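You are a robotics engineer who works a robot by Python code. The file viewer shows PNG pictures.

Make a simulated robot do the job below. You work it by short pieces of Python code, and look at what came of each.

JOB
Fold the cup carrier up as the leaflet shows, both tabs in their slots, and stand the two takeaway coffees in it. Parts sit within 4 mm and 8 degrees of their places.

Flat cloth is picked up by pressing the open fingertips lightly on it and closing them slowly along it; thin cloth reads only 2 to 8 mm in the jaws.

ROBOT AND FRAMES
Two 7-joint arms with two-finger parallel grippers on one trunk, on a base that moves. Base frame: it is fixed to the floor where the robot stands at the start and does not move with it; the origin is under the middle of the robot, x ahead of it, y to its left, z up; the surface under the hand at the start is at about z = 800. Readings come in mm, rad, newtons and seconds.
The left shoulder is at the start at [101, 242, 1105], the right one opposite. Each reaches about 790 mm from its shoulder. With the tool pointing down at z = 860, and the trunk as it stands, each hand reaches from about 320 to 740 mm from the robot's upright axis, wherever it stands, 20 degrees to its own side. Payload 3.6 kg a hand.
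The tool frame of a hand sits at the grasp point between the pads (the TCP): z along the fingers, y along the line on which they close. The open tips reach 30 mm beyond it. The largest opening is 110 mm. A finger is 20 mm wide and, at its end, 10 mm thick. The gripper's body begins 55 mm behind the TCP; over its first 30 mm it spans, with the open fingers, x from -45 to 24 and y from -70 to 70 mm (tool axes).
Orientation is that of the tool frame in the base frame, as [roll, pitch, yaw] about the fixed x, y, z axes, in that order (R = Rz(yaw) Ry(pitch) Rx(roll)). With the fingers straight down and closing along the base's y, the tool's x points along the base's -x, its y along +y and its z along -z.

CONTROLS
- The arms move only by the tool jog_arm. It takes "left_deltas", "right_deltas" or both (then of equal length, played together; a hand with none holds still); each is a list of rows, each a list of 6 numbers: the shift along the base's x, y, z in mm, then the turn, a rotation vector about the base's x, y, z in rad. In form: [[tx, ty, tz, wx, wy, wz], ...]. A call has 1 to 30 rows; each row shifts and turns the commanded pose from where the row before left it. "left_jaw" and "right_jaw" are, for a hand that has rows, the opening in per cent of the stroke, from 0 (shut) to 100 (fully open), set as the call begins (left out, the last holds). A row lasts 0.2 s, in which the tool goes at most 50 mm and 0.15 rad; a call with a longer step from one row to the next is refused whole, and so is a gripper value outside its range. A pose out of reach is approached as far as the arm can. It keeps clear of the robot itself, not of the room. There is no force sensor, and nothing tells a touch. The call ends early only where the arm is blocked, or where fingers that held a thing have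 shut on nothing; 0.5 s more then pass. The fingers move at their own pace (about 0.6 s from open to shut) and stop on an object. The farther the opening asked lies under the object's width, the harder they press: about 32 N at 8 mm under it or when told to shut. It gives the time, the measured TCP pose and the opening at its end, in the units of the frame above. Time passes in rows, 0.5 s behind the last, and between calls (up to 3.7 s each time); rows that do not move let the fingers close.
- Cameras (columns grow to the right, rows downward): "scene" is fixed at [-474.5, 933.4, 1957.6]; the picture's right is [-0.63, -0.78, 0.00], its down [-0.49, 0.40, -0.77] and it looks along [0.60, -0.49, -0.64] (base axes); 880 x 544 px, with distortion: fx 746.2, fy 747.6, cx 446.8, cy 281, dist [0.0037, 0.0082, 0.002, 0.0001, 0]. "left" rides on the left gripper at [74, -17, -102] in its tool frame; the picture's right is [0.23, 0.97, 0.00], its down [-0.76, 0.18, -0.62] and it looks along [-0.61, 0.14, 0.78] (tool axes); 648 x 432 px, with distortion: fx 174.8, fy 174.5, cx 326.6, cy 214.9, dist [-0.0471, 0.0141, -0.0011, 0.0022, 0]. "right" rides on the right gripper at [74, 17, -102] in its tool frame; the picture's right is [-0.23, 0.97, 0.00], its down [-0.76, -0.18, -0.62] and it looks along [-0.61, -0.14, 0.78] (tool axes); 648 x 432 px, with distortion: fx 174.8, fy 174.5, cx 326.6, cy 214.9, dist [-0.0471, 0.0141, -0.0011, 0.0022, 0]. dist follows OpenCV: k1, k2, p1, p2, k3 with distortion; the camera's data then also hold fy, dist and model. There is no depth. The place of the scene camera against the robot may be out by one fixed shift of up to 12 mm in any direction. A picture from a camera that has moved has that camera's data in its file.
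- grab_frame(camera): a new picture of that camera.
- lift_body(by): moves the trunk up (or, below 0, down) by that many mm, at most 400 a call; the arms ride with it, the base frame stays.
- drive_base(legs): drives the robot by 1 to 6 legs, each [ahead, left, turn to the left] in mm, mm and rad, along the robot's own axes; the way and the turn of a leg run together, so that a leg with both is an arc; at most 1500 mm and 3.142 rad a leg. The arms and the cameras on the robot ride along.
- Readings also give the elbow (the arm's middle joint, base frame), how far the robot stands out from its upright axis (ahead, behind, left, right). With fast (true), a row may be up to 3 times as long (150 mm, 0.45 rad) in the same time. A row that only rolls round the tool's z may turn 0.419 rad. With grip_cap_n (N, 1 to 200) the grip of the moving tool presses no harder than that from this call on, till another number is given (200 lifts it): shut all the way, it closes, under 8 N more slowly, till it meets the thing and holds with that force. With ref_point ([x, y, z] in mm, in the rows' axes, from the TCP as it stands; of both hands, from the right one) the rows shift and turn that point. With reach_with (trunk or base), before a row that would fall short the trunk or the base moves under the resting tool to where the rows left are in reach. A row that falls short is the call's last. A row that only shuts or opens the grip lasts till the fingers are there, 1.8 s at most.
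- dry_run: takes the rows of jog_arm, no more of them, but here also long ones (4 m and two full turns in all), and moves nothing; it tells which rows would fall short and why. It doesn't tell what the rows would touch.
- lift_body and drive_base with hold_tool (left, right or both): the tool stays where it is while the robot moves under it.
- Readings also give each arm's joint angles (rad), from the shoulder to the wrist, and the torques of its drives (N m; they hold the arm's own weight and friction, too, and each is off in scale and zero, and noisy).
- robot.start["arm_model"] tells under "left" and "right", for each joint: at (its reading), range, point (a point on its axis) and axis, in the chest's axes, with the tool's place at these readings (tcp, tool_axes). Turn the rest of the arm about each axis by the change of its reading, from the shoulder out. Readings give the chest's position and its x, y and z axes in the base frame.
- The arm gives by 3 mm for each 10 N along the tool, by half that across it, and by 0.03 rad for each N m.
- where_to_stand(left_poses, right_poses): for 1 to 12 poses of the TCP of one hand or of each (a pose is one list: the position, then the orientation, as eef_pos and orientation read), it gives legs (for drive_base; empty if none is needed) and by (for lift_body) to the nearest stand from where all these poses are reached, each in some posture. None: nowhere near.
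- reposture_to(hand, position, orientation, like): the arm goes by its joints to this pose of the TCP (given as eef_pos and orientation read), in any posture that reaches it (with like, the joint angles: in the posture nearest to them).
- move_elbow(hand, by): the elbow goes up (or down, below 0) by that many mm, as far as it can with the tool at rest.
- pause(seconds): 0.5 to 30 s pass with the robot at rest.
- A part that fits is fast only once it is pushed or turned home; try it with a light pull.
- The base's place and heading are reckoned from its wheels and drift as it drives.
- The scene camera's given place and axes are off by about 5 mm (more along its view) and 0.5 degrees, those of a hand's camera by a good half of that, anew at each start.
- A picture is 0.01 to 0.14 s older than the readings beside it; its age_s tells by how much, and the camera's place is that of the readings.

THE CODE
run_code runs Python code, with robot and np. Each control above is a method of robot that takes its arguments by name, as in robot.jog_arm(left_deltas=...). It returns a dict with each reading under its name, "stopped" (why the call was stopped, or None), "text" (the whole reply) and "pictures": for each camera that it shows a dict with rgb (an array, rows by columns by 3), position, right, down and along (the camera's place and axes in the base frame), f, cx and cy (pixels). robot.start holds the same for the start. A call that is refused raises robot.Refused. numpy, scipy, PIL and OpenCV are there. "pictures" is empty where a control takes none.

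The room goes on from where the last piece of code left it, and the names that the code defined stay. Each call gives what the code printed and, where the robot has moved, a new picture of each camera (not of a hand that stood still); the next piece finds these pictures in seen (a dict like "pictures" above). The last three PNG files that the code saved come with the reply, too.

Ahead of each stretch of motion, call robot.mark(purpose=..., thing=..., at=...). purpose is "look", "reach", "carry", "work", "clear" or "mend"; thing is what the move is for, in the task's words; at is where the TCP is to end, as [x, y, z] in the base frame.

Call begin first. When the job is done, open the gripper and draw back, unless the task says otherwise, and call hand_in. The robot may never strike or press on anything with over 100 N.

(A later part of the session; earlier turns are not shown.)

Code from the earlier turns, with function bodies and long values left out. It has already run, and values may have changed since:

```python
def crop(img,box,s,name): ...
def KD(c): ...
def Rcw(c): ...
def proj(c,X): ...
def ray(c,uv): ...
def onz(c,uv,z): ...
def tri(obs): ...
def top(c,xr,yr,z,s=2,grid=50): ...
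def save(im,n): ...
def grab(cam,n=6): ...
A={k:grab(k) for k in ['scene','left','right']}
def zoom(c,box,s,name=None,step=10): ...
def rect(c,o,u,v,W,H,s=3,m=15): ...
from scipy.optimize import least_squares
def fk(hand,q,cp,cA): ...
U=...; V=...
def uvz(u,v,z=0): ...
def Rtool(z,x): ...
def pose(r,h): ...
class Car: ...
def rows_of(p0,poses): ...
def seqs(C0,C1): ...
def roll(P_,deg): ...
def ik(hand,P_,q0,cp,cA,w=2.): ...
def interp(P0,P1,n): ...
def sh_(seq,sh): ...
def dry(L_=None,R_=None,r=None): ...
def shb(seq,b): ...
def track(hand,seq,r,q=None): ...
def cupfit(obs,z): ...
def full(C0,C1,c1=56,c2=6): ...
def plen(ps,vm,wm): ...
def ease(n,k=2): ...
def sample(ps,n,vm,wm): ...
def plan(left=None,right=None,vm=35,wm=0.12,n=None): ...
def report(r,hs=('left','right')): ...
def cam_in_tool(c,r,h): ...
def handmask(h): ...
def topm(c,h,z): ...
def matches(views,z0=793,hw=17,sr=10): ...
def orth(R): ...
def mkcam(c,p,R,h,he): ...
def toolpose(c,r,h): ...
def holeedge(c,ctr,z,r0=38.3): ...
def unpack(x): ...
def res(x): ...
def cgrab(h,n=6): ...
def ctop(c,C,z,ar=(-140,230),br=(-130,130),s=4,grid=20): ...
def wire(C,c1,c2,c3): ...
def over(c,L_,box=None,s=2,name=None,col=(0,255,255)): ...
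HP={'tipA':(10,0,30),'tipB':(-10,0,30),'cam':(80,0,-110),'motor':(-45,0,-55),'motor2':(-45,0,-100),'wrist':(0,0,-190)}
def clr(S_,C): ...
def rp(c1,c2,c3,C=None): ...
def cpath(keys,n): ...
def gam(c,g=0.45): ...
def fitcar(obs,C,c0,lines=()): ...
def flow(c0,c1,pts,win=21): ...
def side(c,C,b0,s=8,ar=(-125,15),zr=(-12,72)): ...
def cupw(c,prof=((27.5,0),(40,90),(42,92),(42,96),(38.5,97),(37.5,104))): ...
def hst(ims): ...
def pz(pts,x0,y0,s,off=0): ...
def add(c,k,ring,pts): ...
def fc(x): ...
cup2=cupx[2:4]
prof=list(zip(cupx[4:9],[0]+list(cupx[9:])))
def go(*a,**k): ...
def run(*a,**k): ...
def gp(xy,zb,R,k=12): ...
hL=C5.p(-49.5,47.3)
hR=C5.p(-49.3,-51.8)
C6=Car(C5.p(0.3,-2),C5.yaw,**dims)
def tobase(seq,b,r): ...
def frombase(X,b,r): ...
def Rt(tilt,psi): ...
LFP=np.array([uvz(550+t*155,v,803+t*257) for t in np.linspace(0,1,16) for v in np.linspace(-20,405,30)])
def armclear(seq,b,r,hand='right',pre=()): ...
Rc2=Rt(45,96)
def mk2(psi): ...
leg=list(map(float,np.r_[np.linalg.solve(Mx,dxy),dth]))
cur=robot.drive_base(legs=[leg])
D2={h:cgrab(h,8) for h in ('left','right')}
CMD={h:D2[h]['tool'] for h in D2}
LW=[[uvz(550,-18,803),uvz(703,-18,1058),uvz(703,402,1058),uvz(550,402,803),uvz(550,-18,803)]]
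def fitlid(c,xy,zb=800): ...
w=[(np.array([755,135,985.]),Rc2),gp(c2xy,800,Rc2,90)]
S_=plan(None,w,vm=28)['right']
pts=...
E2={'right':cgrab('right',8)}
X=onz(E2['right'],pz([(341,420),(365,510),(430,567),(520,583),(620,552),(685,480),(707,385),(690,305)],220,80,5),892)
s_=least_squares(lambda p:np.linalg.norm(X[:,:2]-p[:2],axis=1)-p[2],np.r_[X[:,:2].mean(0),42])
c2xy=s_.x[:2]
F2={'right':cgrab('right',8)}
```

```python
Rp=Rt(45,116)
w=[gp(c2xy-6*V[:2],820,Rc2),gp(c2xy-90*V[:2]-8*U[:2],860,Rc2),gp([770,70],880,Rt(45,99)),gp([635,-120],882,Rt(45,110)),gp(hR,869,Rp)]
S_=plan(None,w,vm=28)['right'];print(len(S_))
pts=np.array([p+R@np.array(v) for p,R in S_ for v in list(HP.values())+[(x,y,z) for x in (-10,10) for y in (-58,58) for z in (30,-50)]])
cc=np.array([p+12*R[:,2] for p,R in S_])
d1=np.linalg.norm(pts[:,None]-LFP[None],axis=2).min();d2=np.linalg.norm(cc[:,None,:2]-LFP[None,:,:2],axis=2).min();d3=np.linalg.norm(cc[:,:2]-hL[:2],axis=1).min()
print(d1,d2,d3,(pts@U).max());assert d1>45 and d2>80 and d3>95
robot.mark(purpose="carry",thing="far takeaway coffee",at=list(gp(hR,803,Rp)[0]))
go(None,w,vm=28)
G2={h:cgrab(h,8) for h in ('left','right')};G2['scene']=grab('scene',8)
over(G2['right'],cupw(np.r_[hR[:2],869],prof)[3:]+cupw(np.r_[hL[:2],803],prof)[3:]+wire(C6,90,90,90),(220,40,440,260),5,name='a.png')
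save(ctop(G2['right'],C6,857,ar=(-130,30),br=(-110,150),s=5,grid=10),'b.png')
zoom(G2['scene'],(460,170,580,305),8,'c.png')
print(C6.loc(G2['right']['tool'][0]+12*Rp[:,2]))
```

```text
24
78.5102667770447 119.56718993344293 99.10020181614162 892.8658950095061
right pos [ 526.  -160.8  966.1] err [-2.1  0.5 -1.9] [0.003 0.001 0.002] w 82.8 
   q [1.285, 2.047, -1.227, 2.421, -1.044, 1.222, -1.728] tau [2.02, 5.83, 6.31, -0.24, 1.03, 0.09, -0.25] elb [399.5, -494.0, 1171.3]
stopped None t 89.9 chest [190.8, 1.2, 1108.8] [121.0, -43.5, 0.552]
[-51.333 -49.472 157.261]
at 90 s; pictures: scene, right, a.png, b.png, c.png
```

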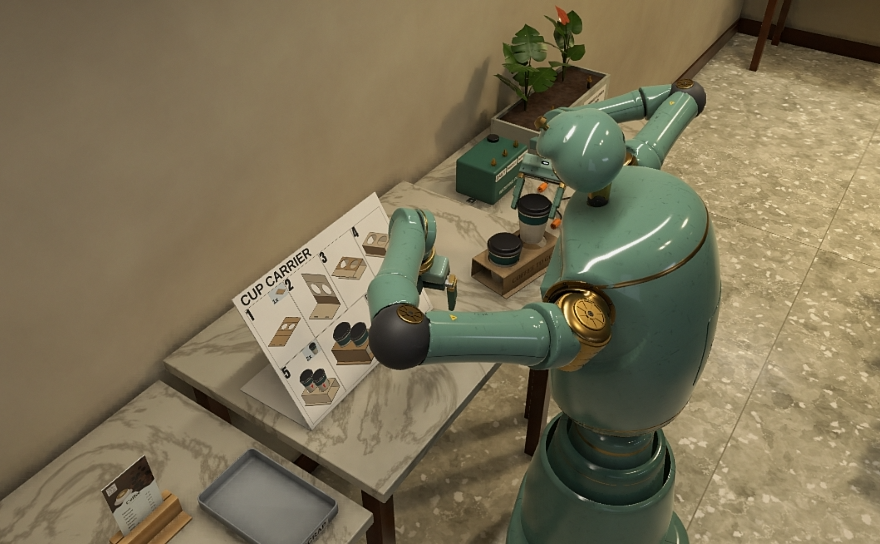

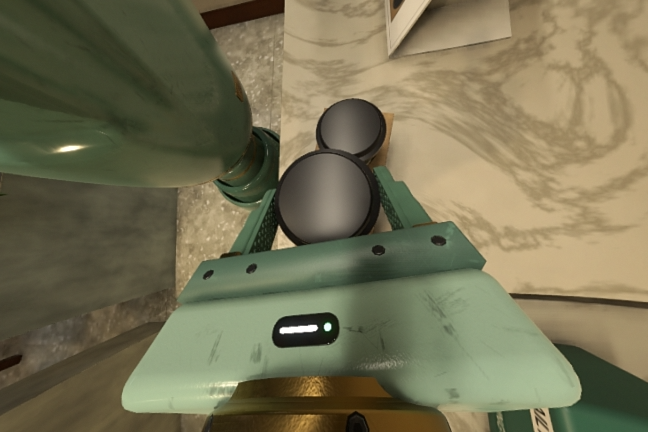

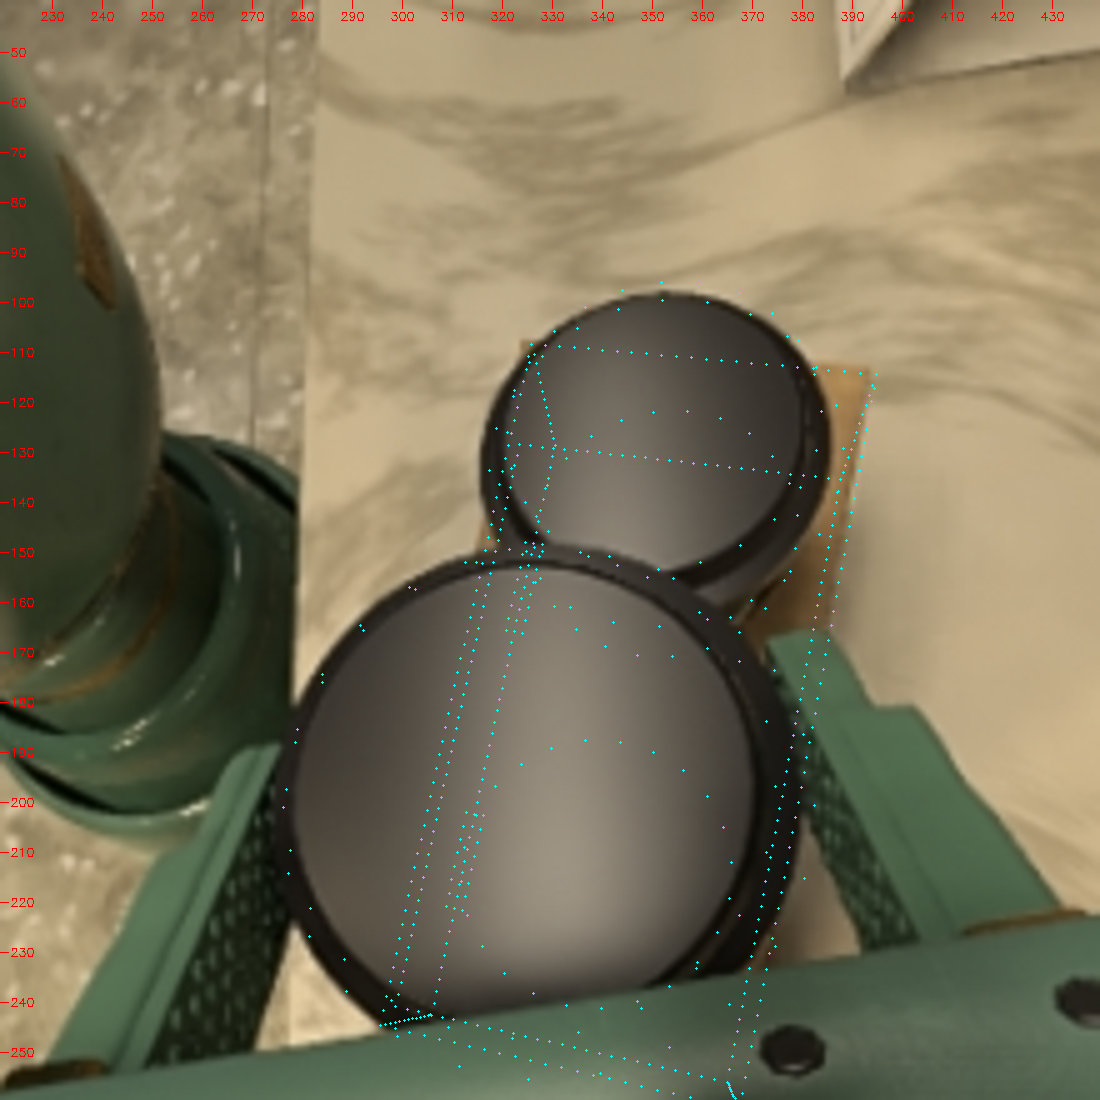

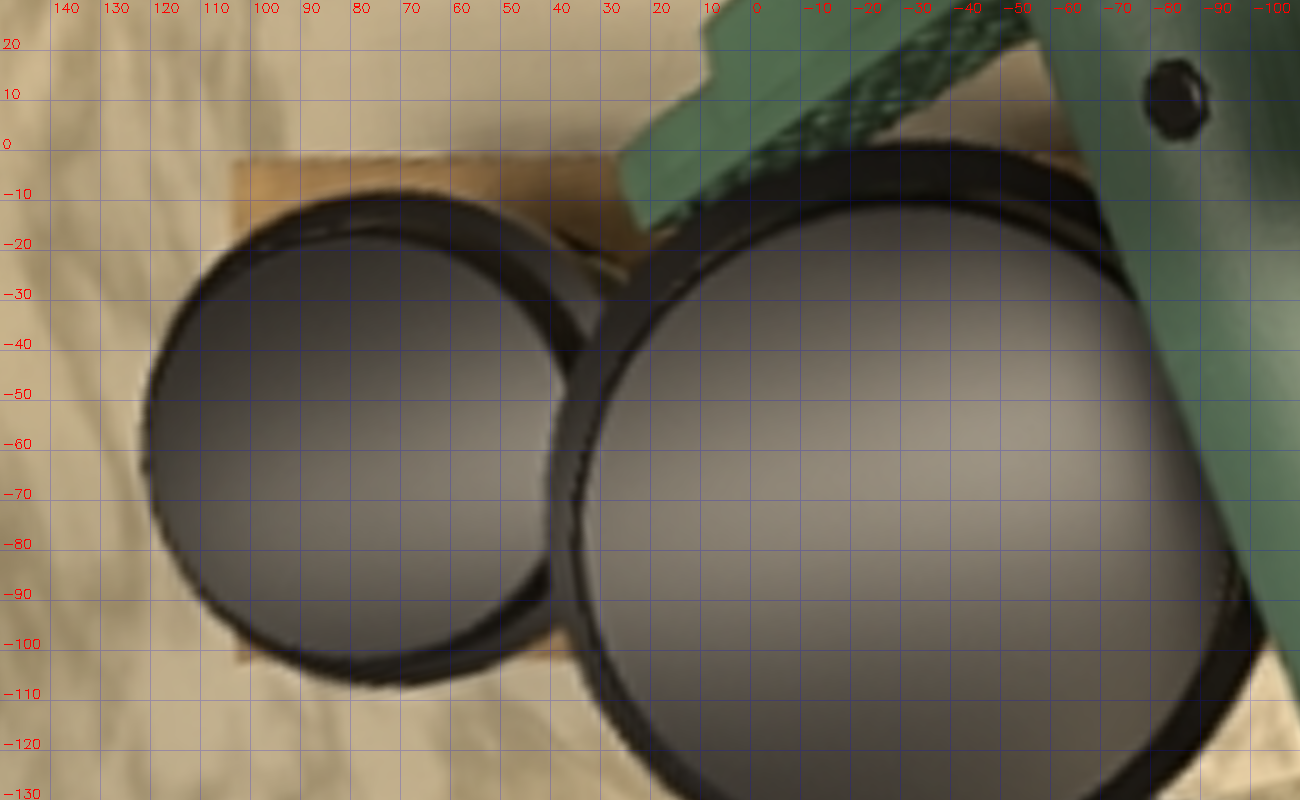

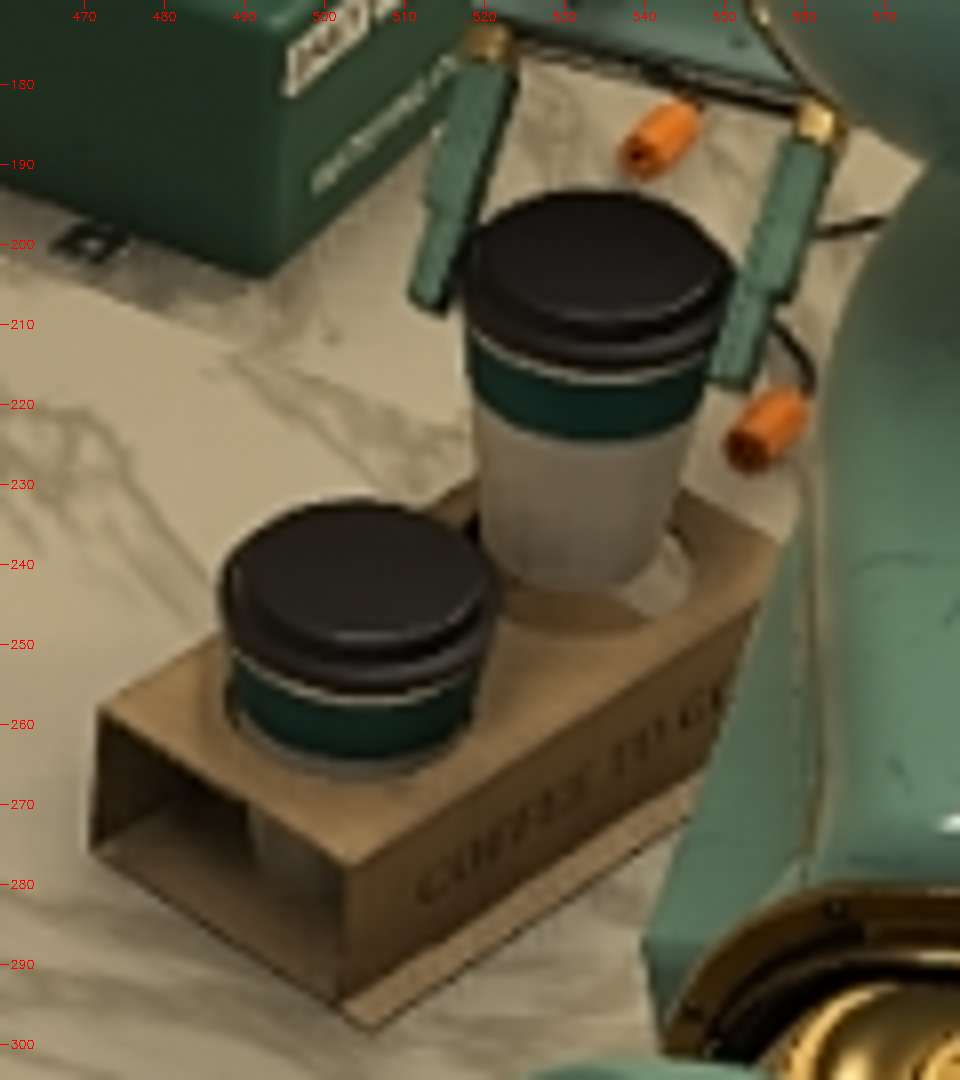

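```python
hR2=hR+1.3*C6.a+1.2*C6.b
go(None,[gp(hR2,852,Rp),gp(hR2,805.2,Rp)],vm=9)
H2={h:cgrab(h,8) for h in ('right',)};H2['scene']=grab('scene',8)
save(ctop(H2['right'],C6,857,ar=(-130,30),br=(-110,150),s=5,grid=10),'b.png')
zoom(H2['scene'],(460,170,580,305),8,'c.png')
print(C6.loc(H2['right']['tool'][0]+12*Rp[:,2]),H2['right']['tool'][0])
print(flow(G2['scene'],H2['scene'],[(472,258),(503,277),(471,275),(505,297),(502,293)],9))
```

```text
right pos [ 527.4 -158.6  903.3] err [-1.9  1.4 -0.9] [0.003 0.001 0.002] w 82.8 
   q [1.197, 1.962, -1.395, 2.388, -1.094, 1.025, -1.77] tau [2.07, 5.69, 5.78, 1.04, 0.88, 0.13, -0.11] elb [427.1, -488.7, 1162.9]
stopped None t 92.3 chest [190.8, 1.2, 1108.8] [121.0, -43.5, 0.552]
[-49.266 -47.321  93.854] [ 528.221 -158.796  903.84 ]
[[-0.155  0.177]
 [-0.068  0.087]
 [-0.129  0.057]
 [-0.045  0.036]
 [-0.027  0.012]]
at 92 s; pictures: scene, right, b.png, c.png
```

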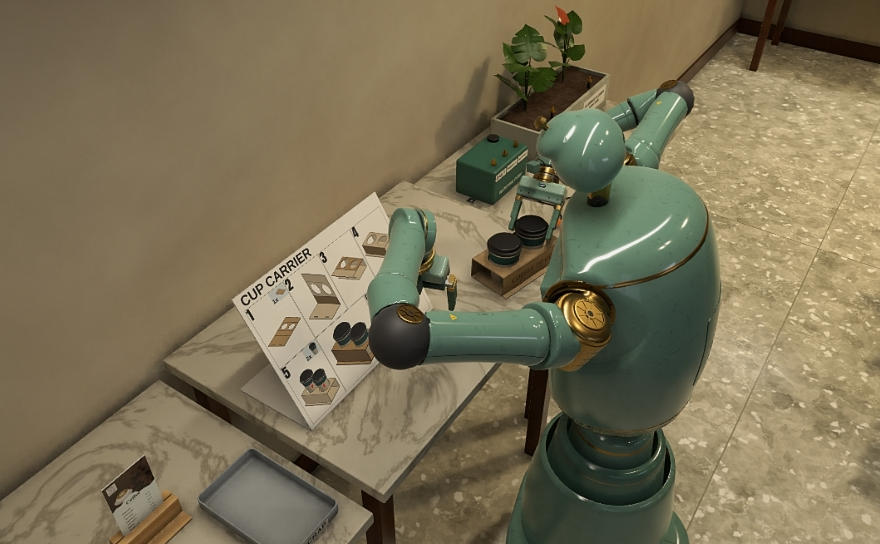

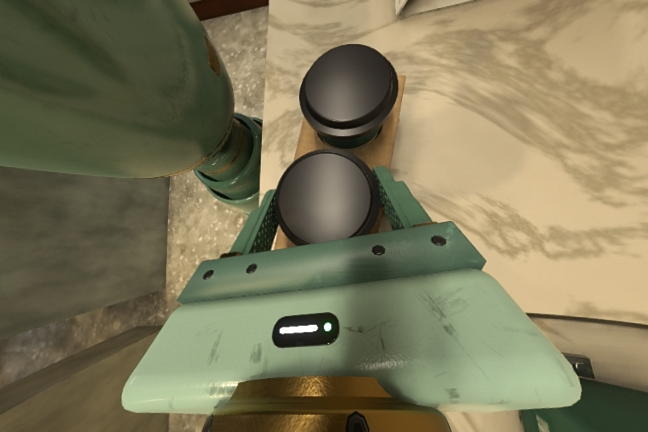

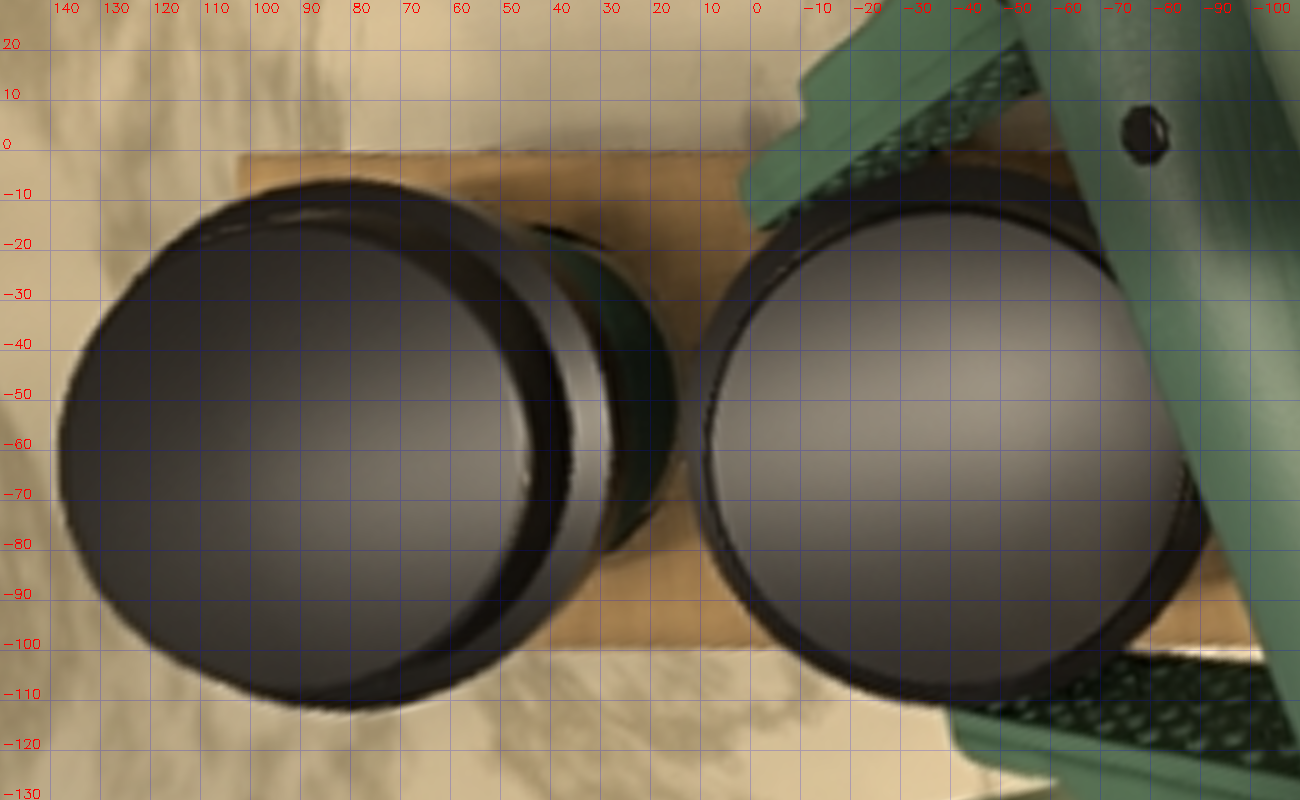

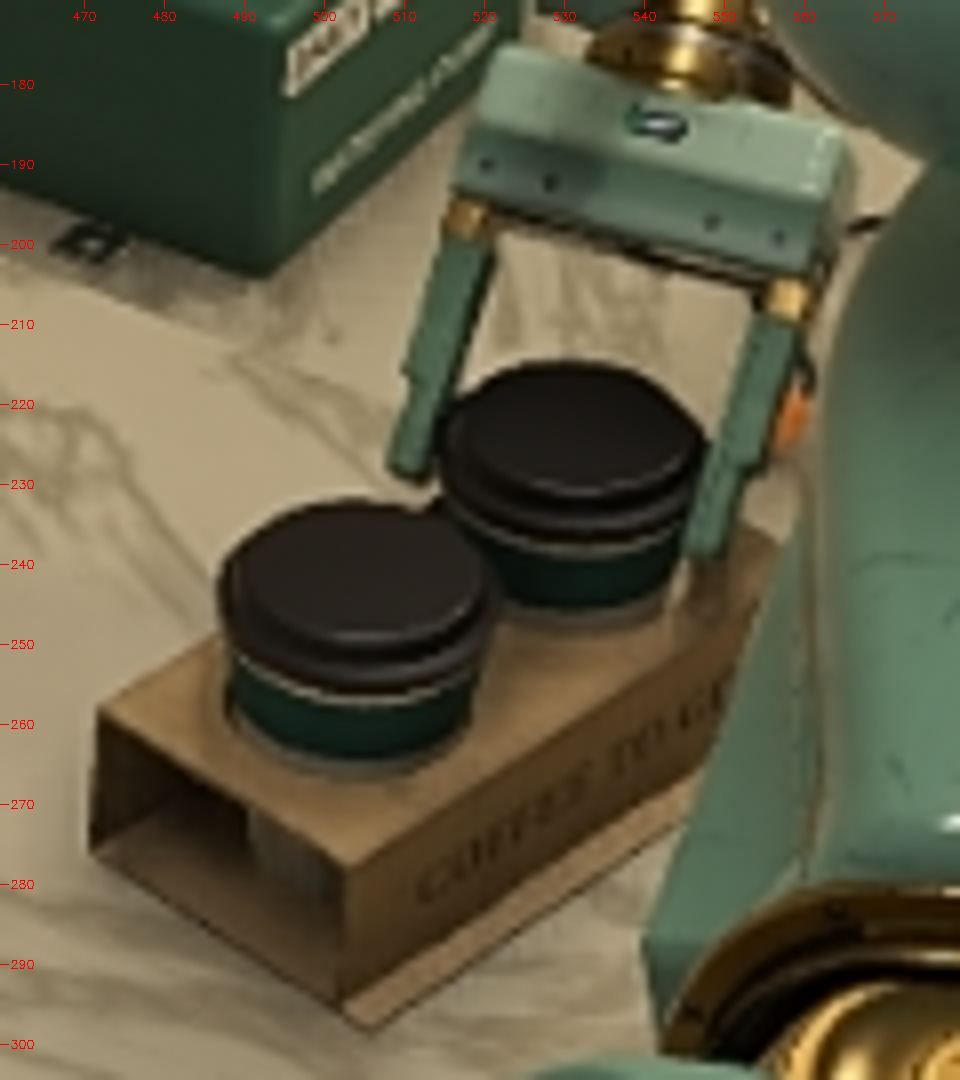

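```python
hR3=hR2-0.6*C6.a-0.7*C6.b
run(None,[gp(hR3,804.2,Rp)])
pe=np.array([560,-290,965.])
robot.mark(purpose="clear",thing="far takeaway coffee",at=list(pe))
run(None,[CMD['right']],right_jaw=100)
assert cur['right_gripper_width']>100
go(None,[gp(hR3,804.2,Rp,62),(pe,Rt(52,112))],vm=22)
I2={'right':cgrab('right',10),'scene':grab('scene',10)}
zoom(I2['right'],(260,20,450,190),6,'a.png')
zoom(I2['scene'],(460,200,580,305),9,'b.png')
save(side(I2['right'],C6,-103),'c.png')
print(flow(G2['scene'],I2['scene'],[(472,258),(503,277),(471,275),(505,297),(502,293)],9))
```

```text
right pos [ 528.8 -158.7  902.8] err [ 0.1  2.  -0.4] [0.002 0.002 0.004] w 82.8 
   q [1.196, 1.962, -1.398, 2.389, -1.094, 1.019, -1.77] tau [1.67, 6.67, 5.43, 0.97, 0.87, 0.04, -0.07] elb [427.1, -488.7, 1162.9]
stopped None t 92.8 chest [190.8, 1.1, 1108.8] [121.0, -43.5, 0.552]
right pos [ 528.3 -160.4  903.3] err [-0.4  0.3  0.1] [0.002 0.002 0.004] w 109.8 
   q [1.196, 1.96, -1.395, 2.388, -1.094, 1.021, -1.768] tau [1.77, 6.65, 4.96, 0.77, 0.57, -0.04, -0.17] elb [427.1, -488.7, 1162.9]
stopped None t 93.4 chest [190.7, 1.2, 1108.8] [121.0, -43.5, 0.552]
right pos [ 558.7 -289.2  965.5] err [-1.3  0.8  0.5] [-0.     0.002  0.   ] w 109.8 
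   q [1.283, 2.208, -1.44, 2.032, -0.96, 1.609, -2.372] tau [-0.52, 6.68, 5.82, -0.54, 0.84, 0.44, -0.2] elb [355.3, -494.5, 1188.6]
stopped None t 95.7 chest [190.6, 1.4, 1109.7] [121.0, -43.5, 0.552]
[[-0.081  0.188]
 [ 0.004  0.207]
 [-0.179  0.098]
 [-0.033  0.078]
 [-0.017  0.042]]
at 96 s; pictures: scene, right, a.png, b.png, c.png
```

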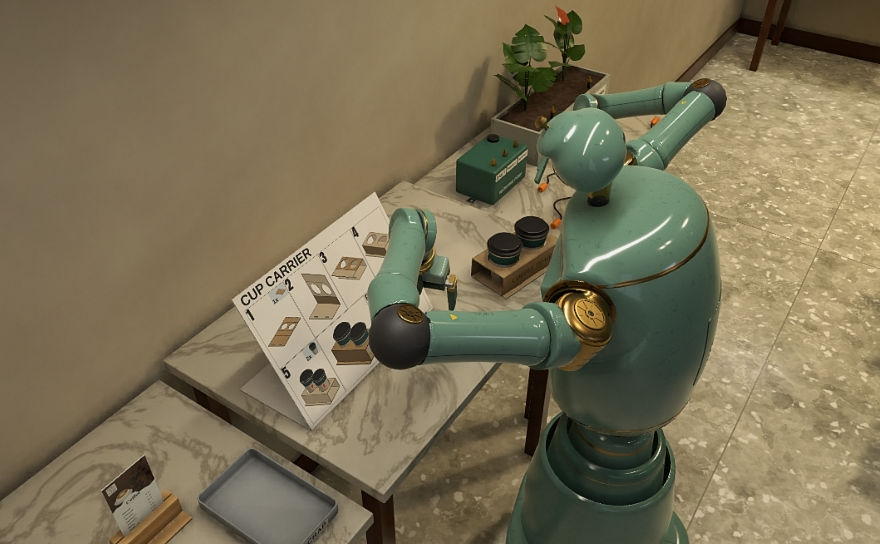

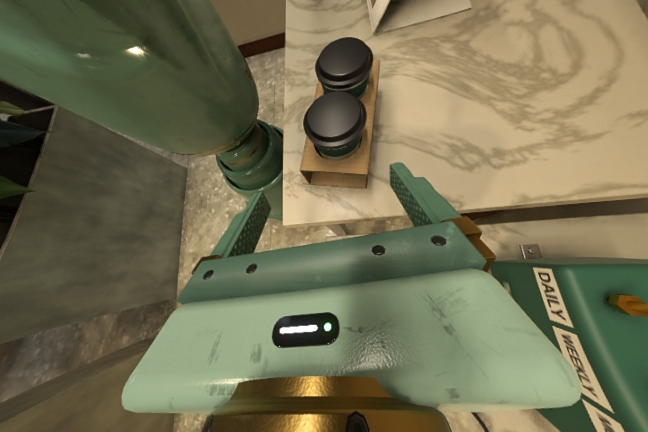

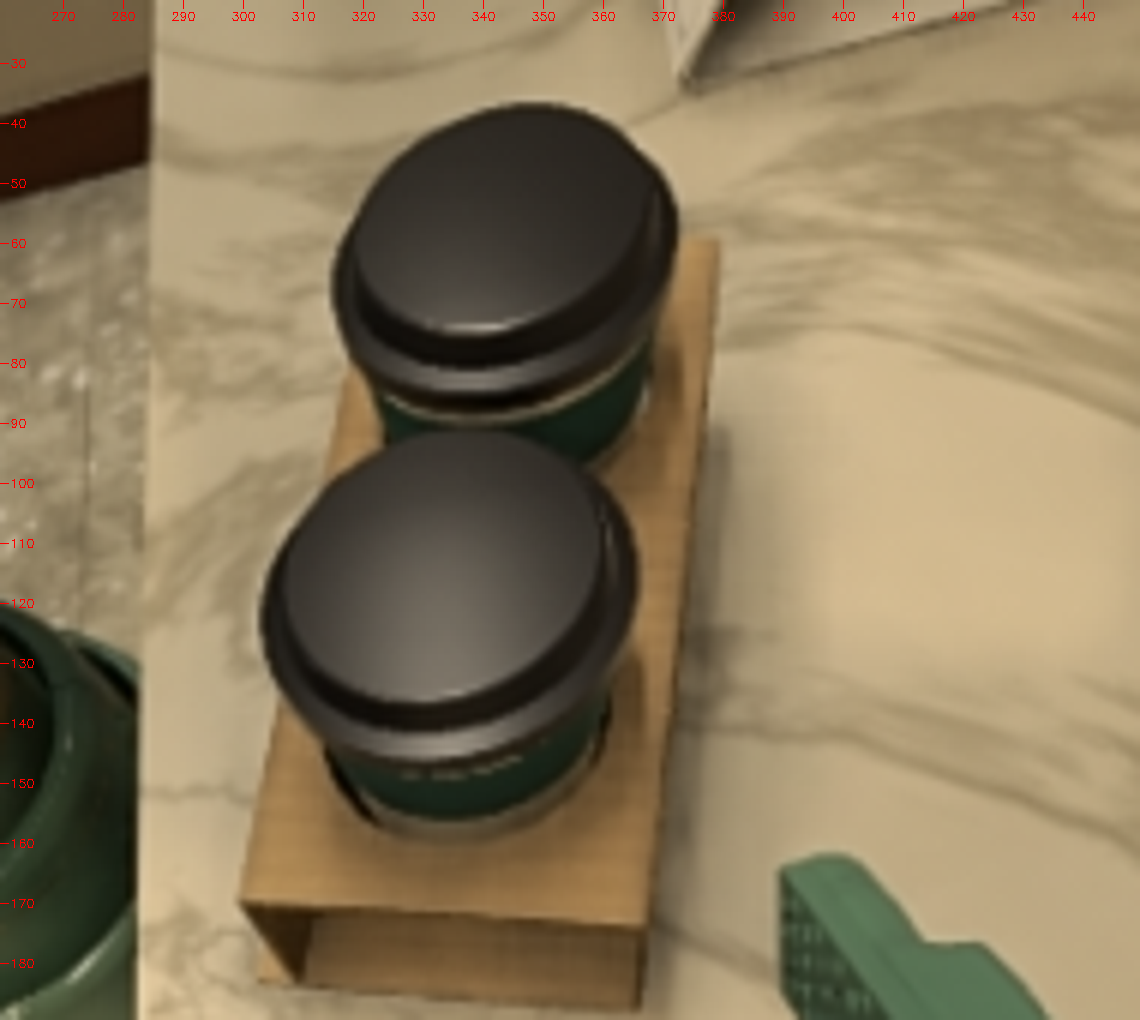

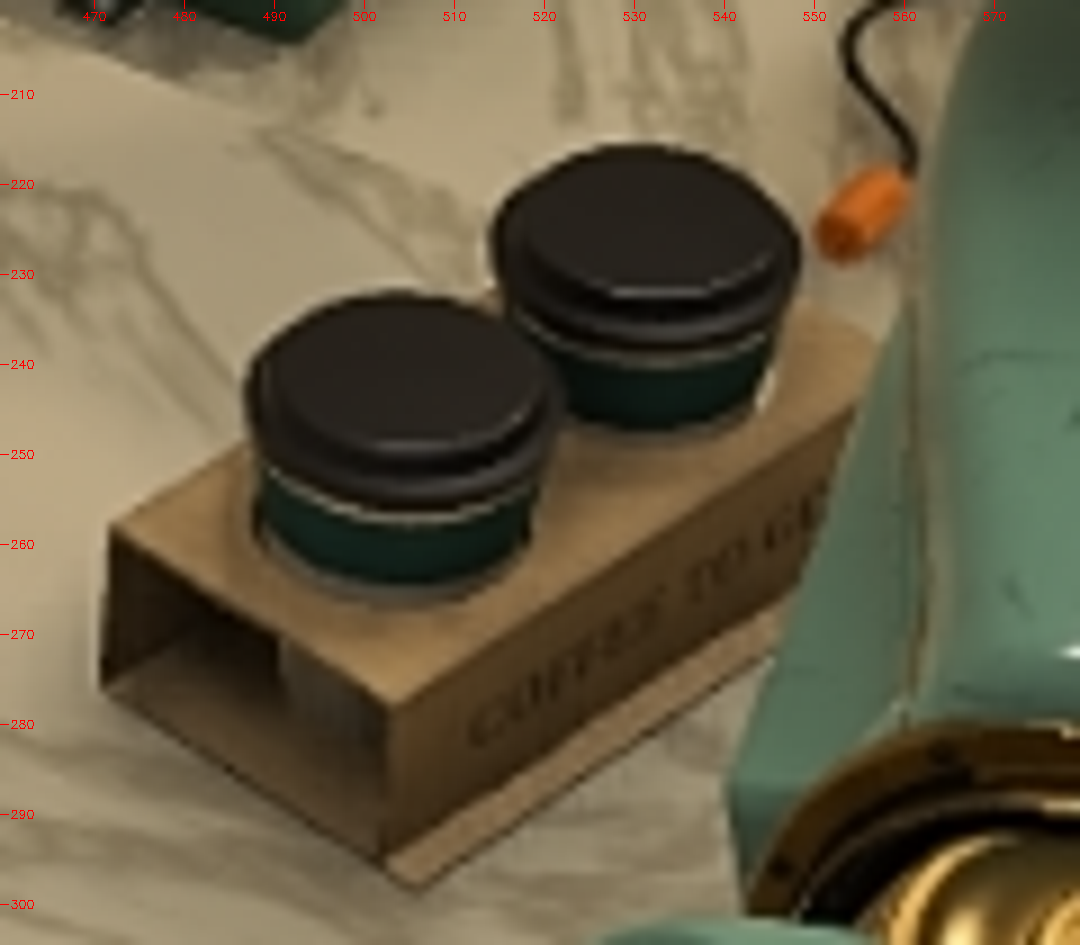

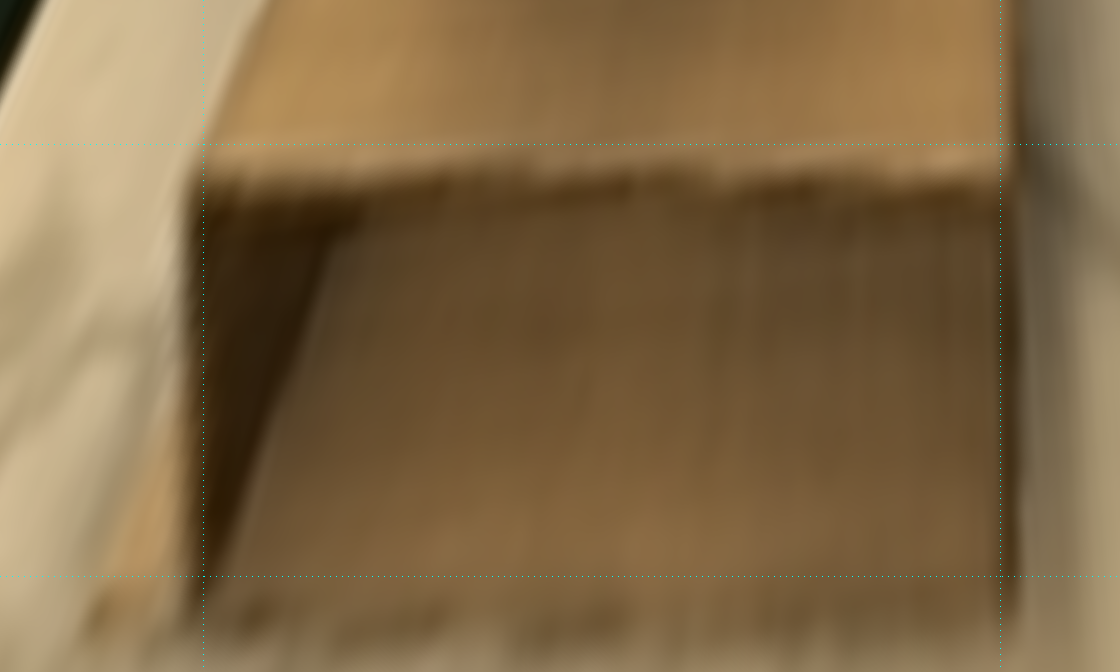

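```python
c=I2['right']
K3=C6.loc(onz(c,pz([(238,901),(648,924),(720,240)],260,20,6),857));print(K3)
ea=K3[1]-K3[0];eb=K3[2]-K3[1];ctr=K3[0]+ea/2+eb/2;ub=eb/np.linalg.norm(eb)
for sgn,pts in ((-1,[(262,620),(290,700),(350,748),(440,760),(540,727),(610,650),(637,560)]),(1,[(333,285),(360,352),(420,386),(490,390),(580,360),(650,295),(677,220)])):
    X=C6.loc(onz(c,pz(pts,260,20,6),896));s_=least_squares(lambda p:np.linalg.norm(X[:,:2]-p[:2],axis=1)-p[2],np.r_[X[:,:2].mean(0),42])
    print('cup off hole centre',s_.x[:2]-(ctr+sgn*49.3*ub)[:2],'r',s_.x[2])
save(np.vstack([A['scene']['rgb'],I2['scene']['rgb']]),'a.png')
```

```text
[[ -99.07  -105.7     55.5  ]
 [   1.814 -105.061   55.5  ]
 [   0.613  101.619   55.5  ]]
cup off hole centre [-0.457  2.33 ] r 40.971404713806294
cup off hole centre [-0.76   0.626] r 40.94566642656902
at 96 s; pictures: a.png
```

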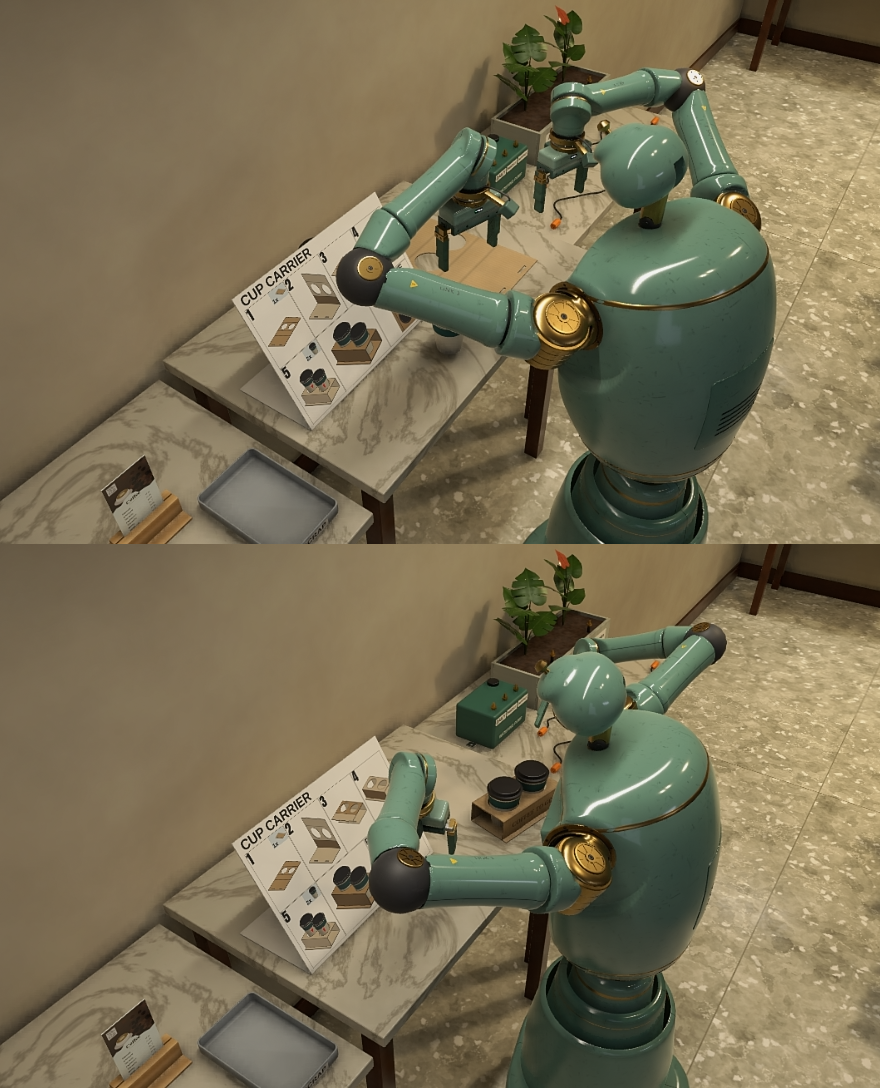

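Request:
hand_in()

```text
Handed in.
```

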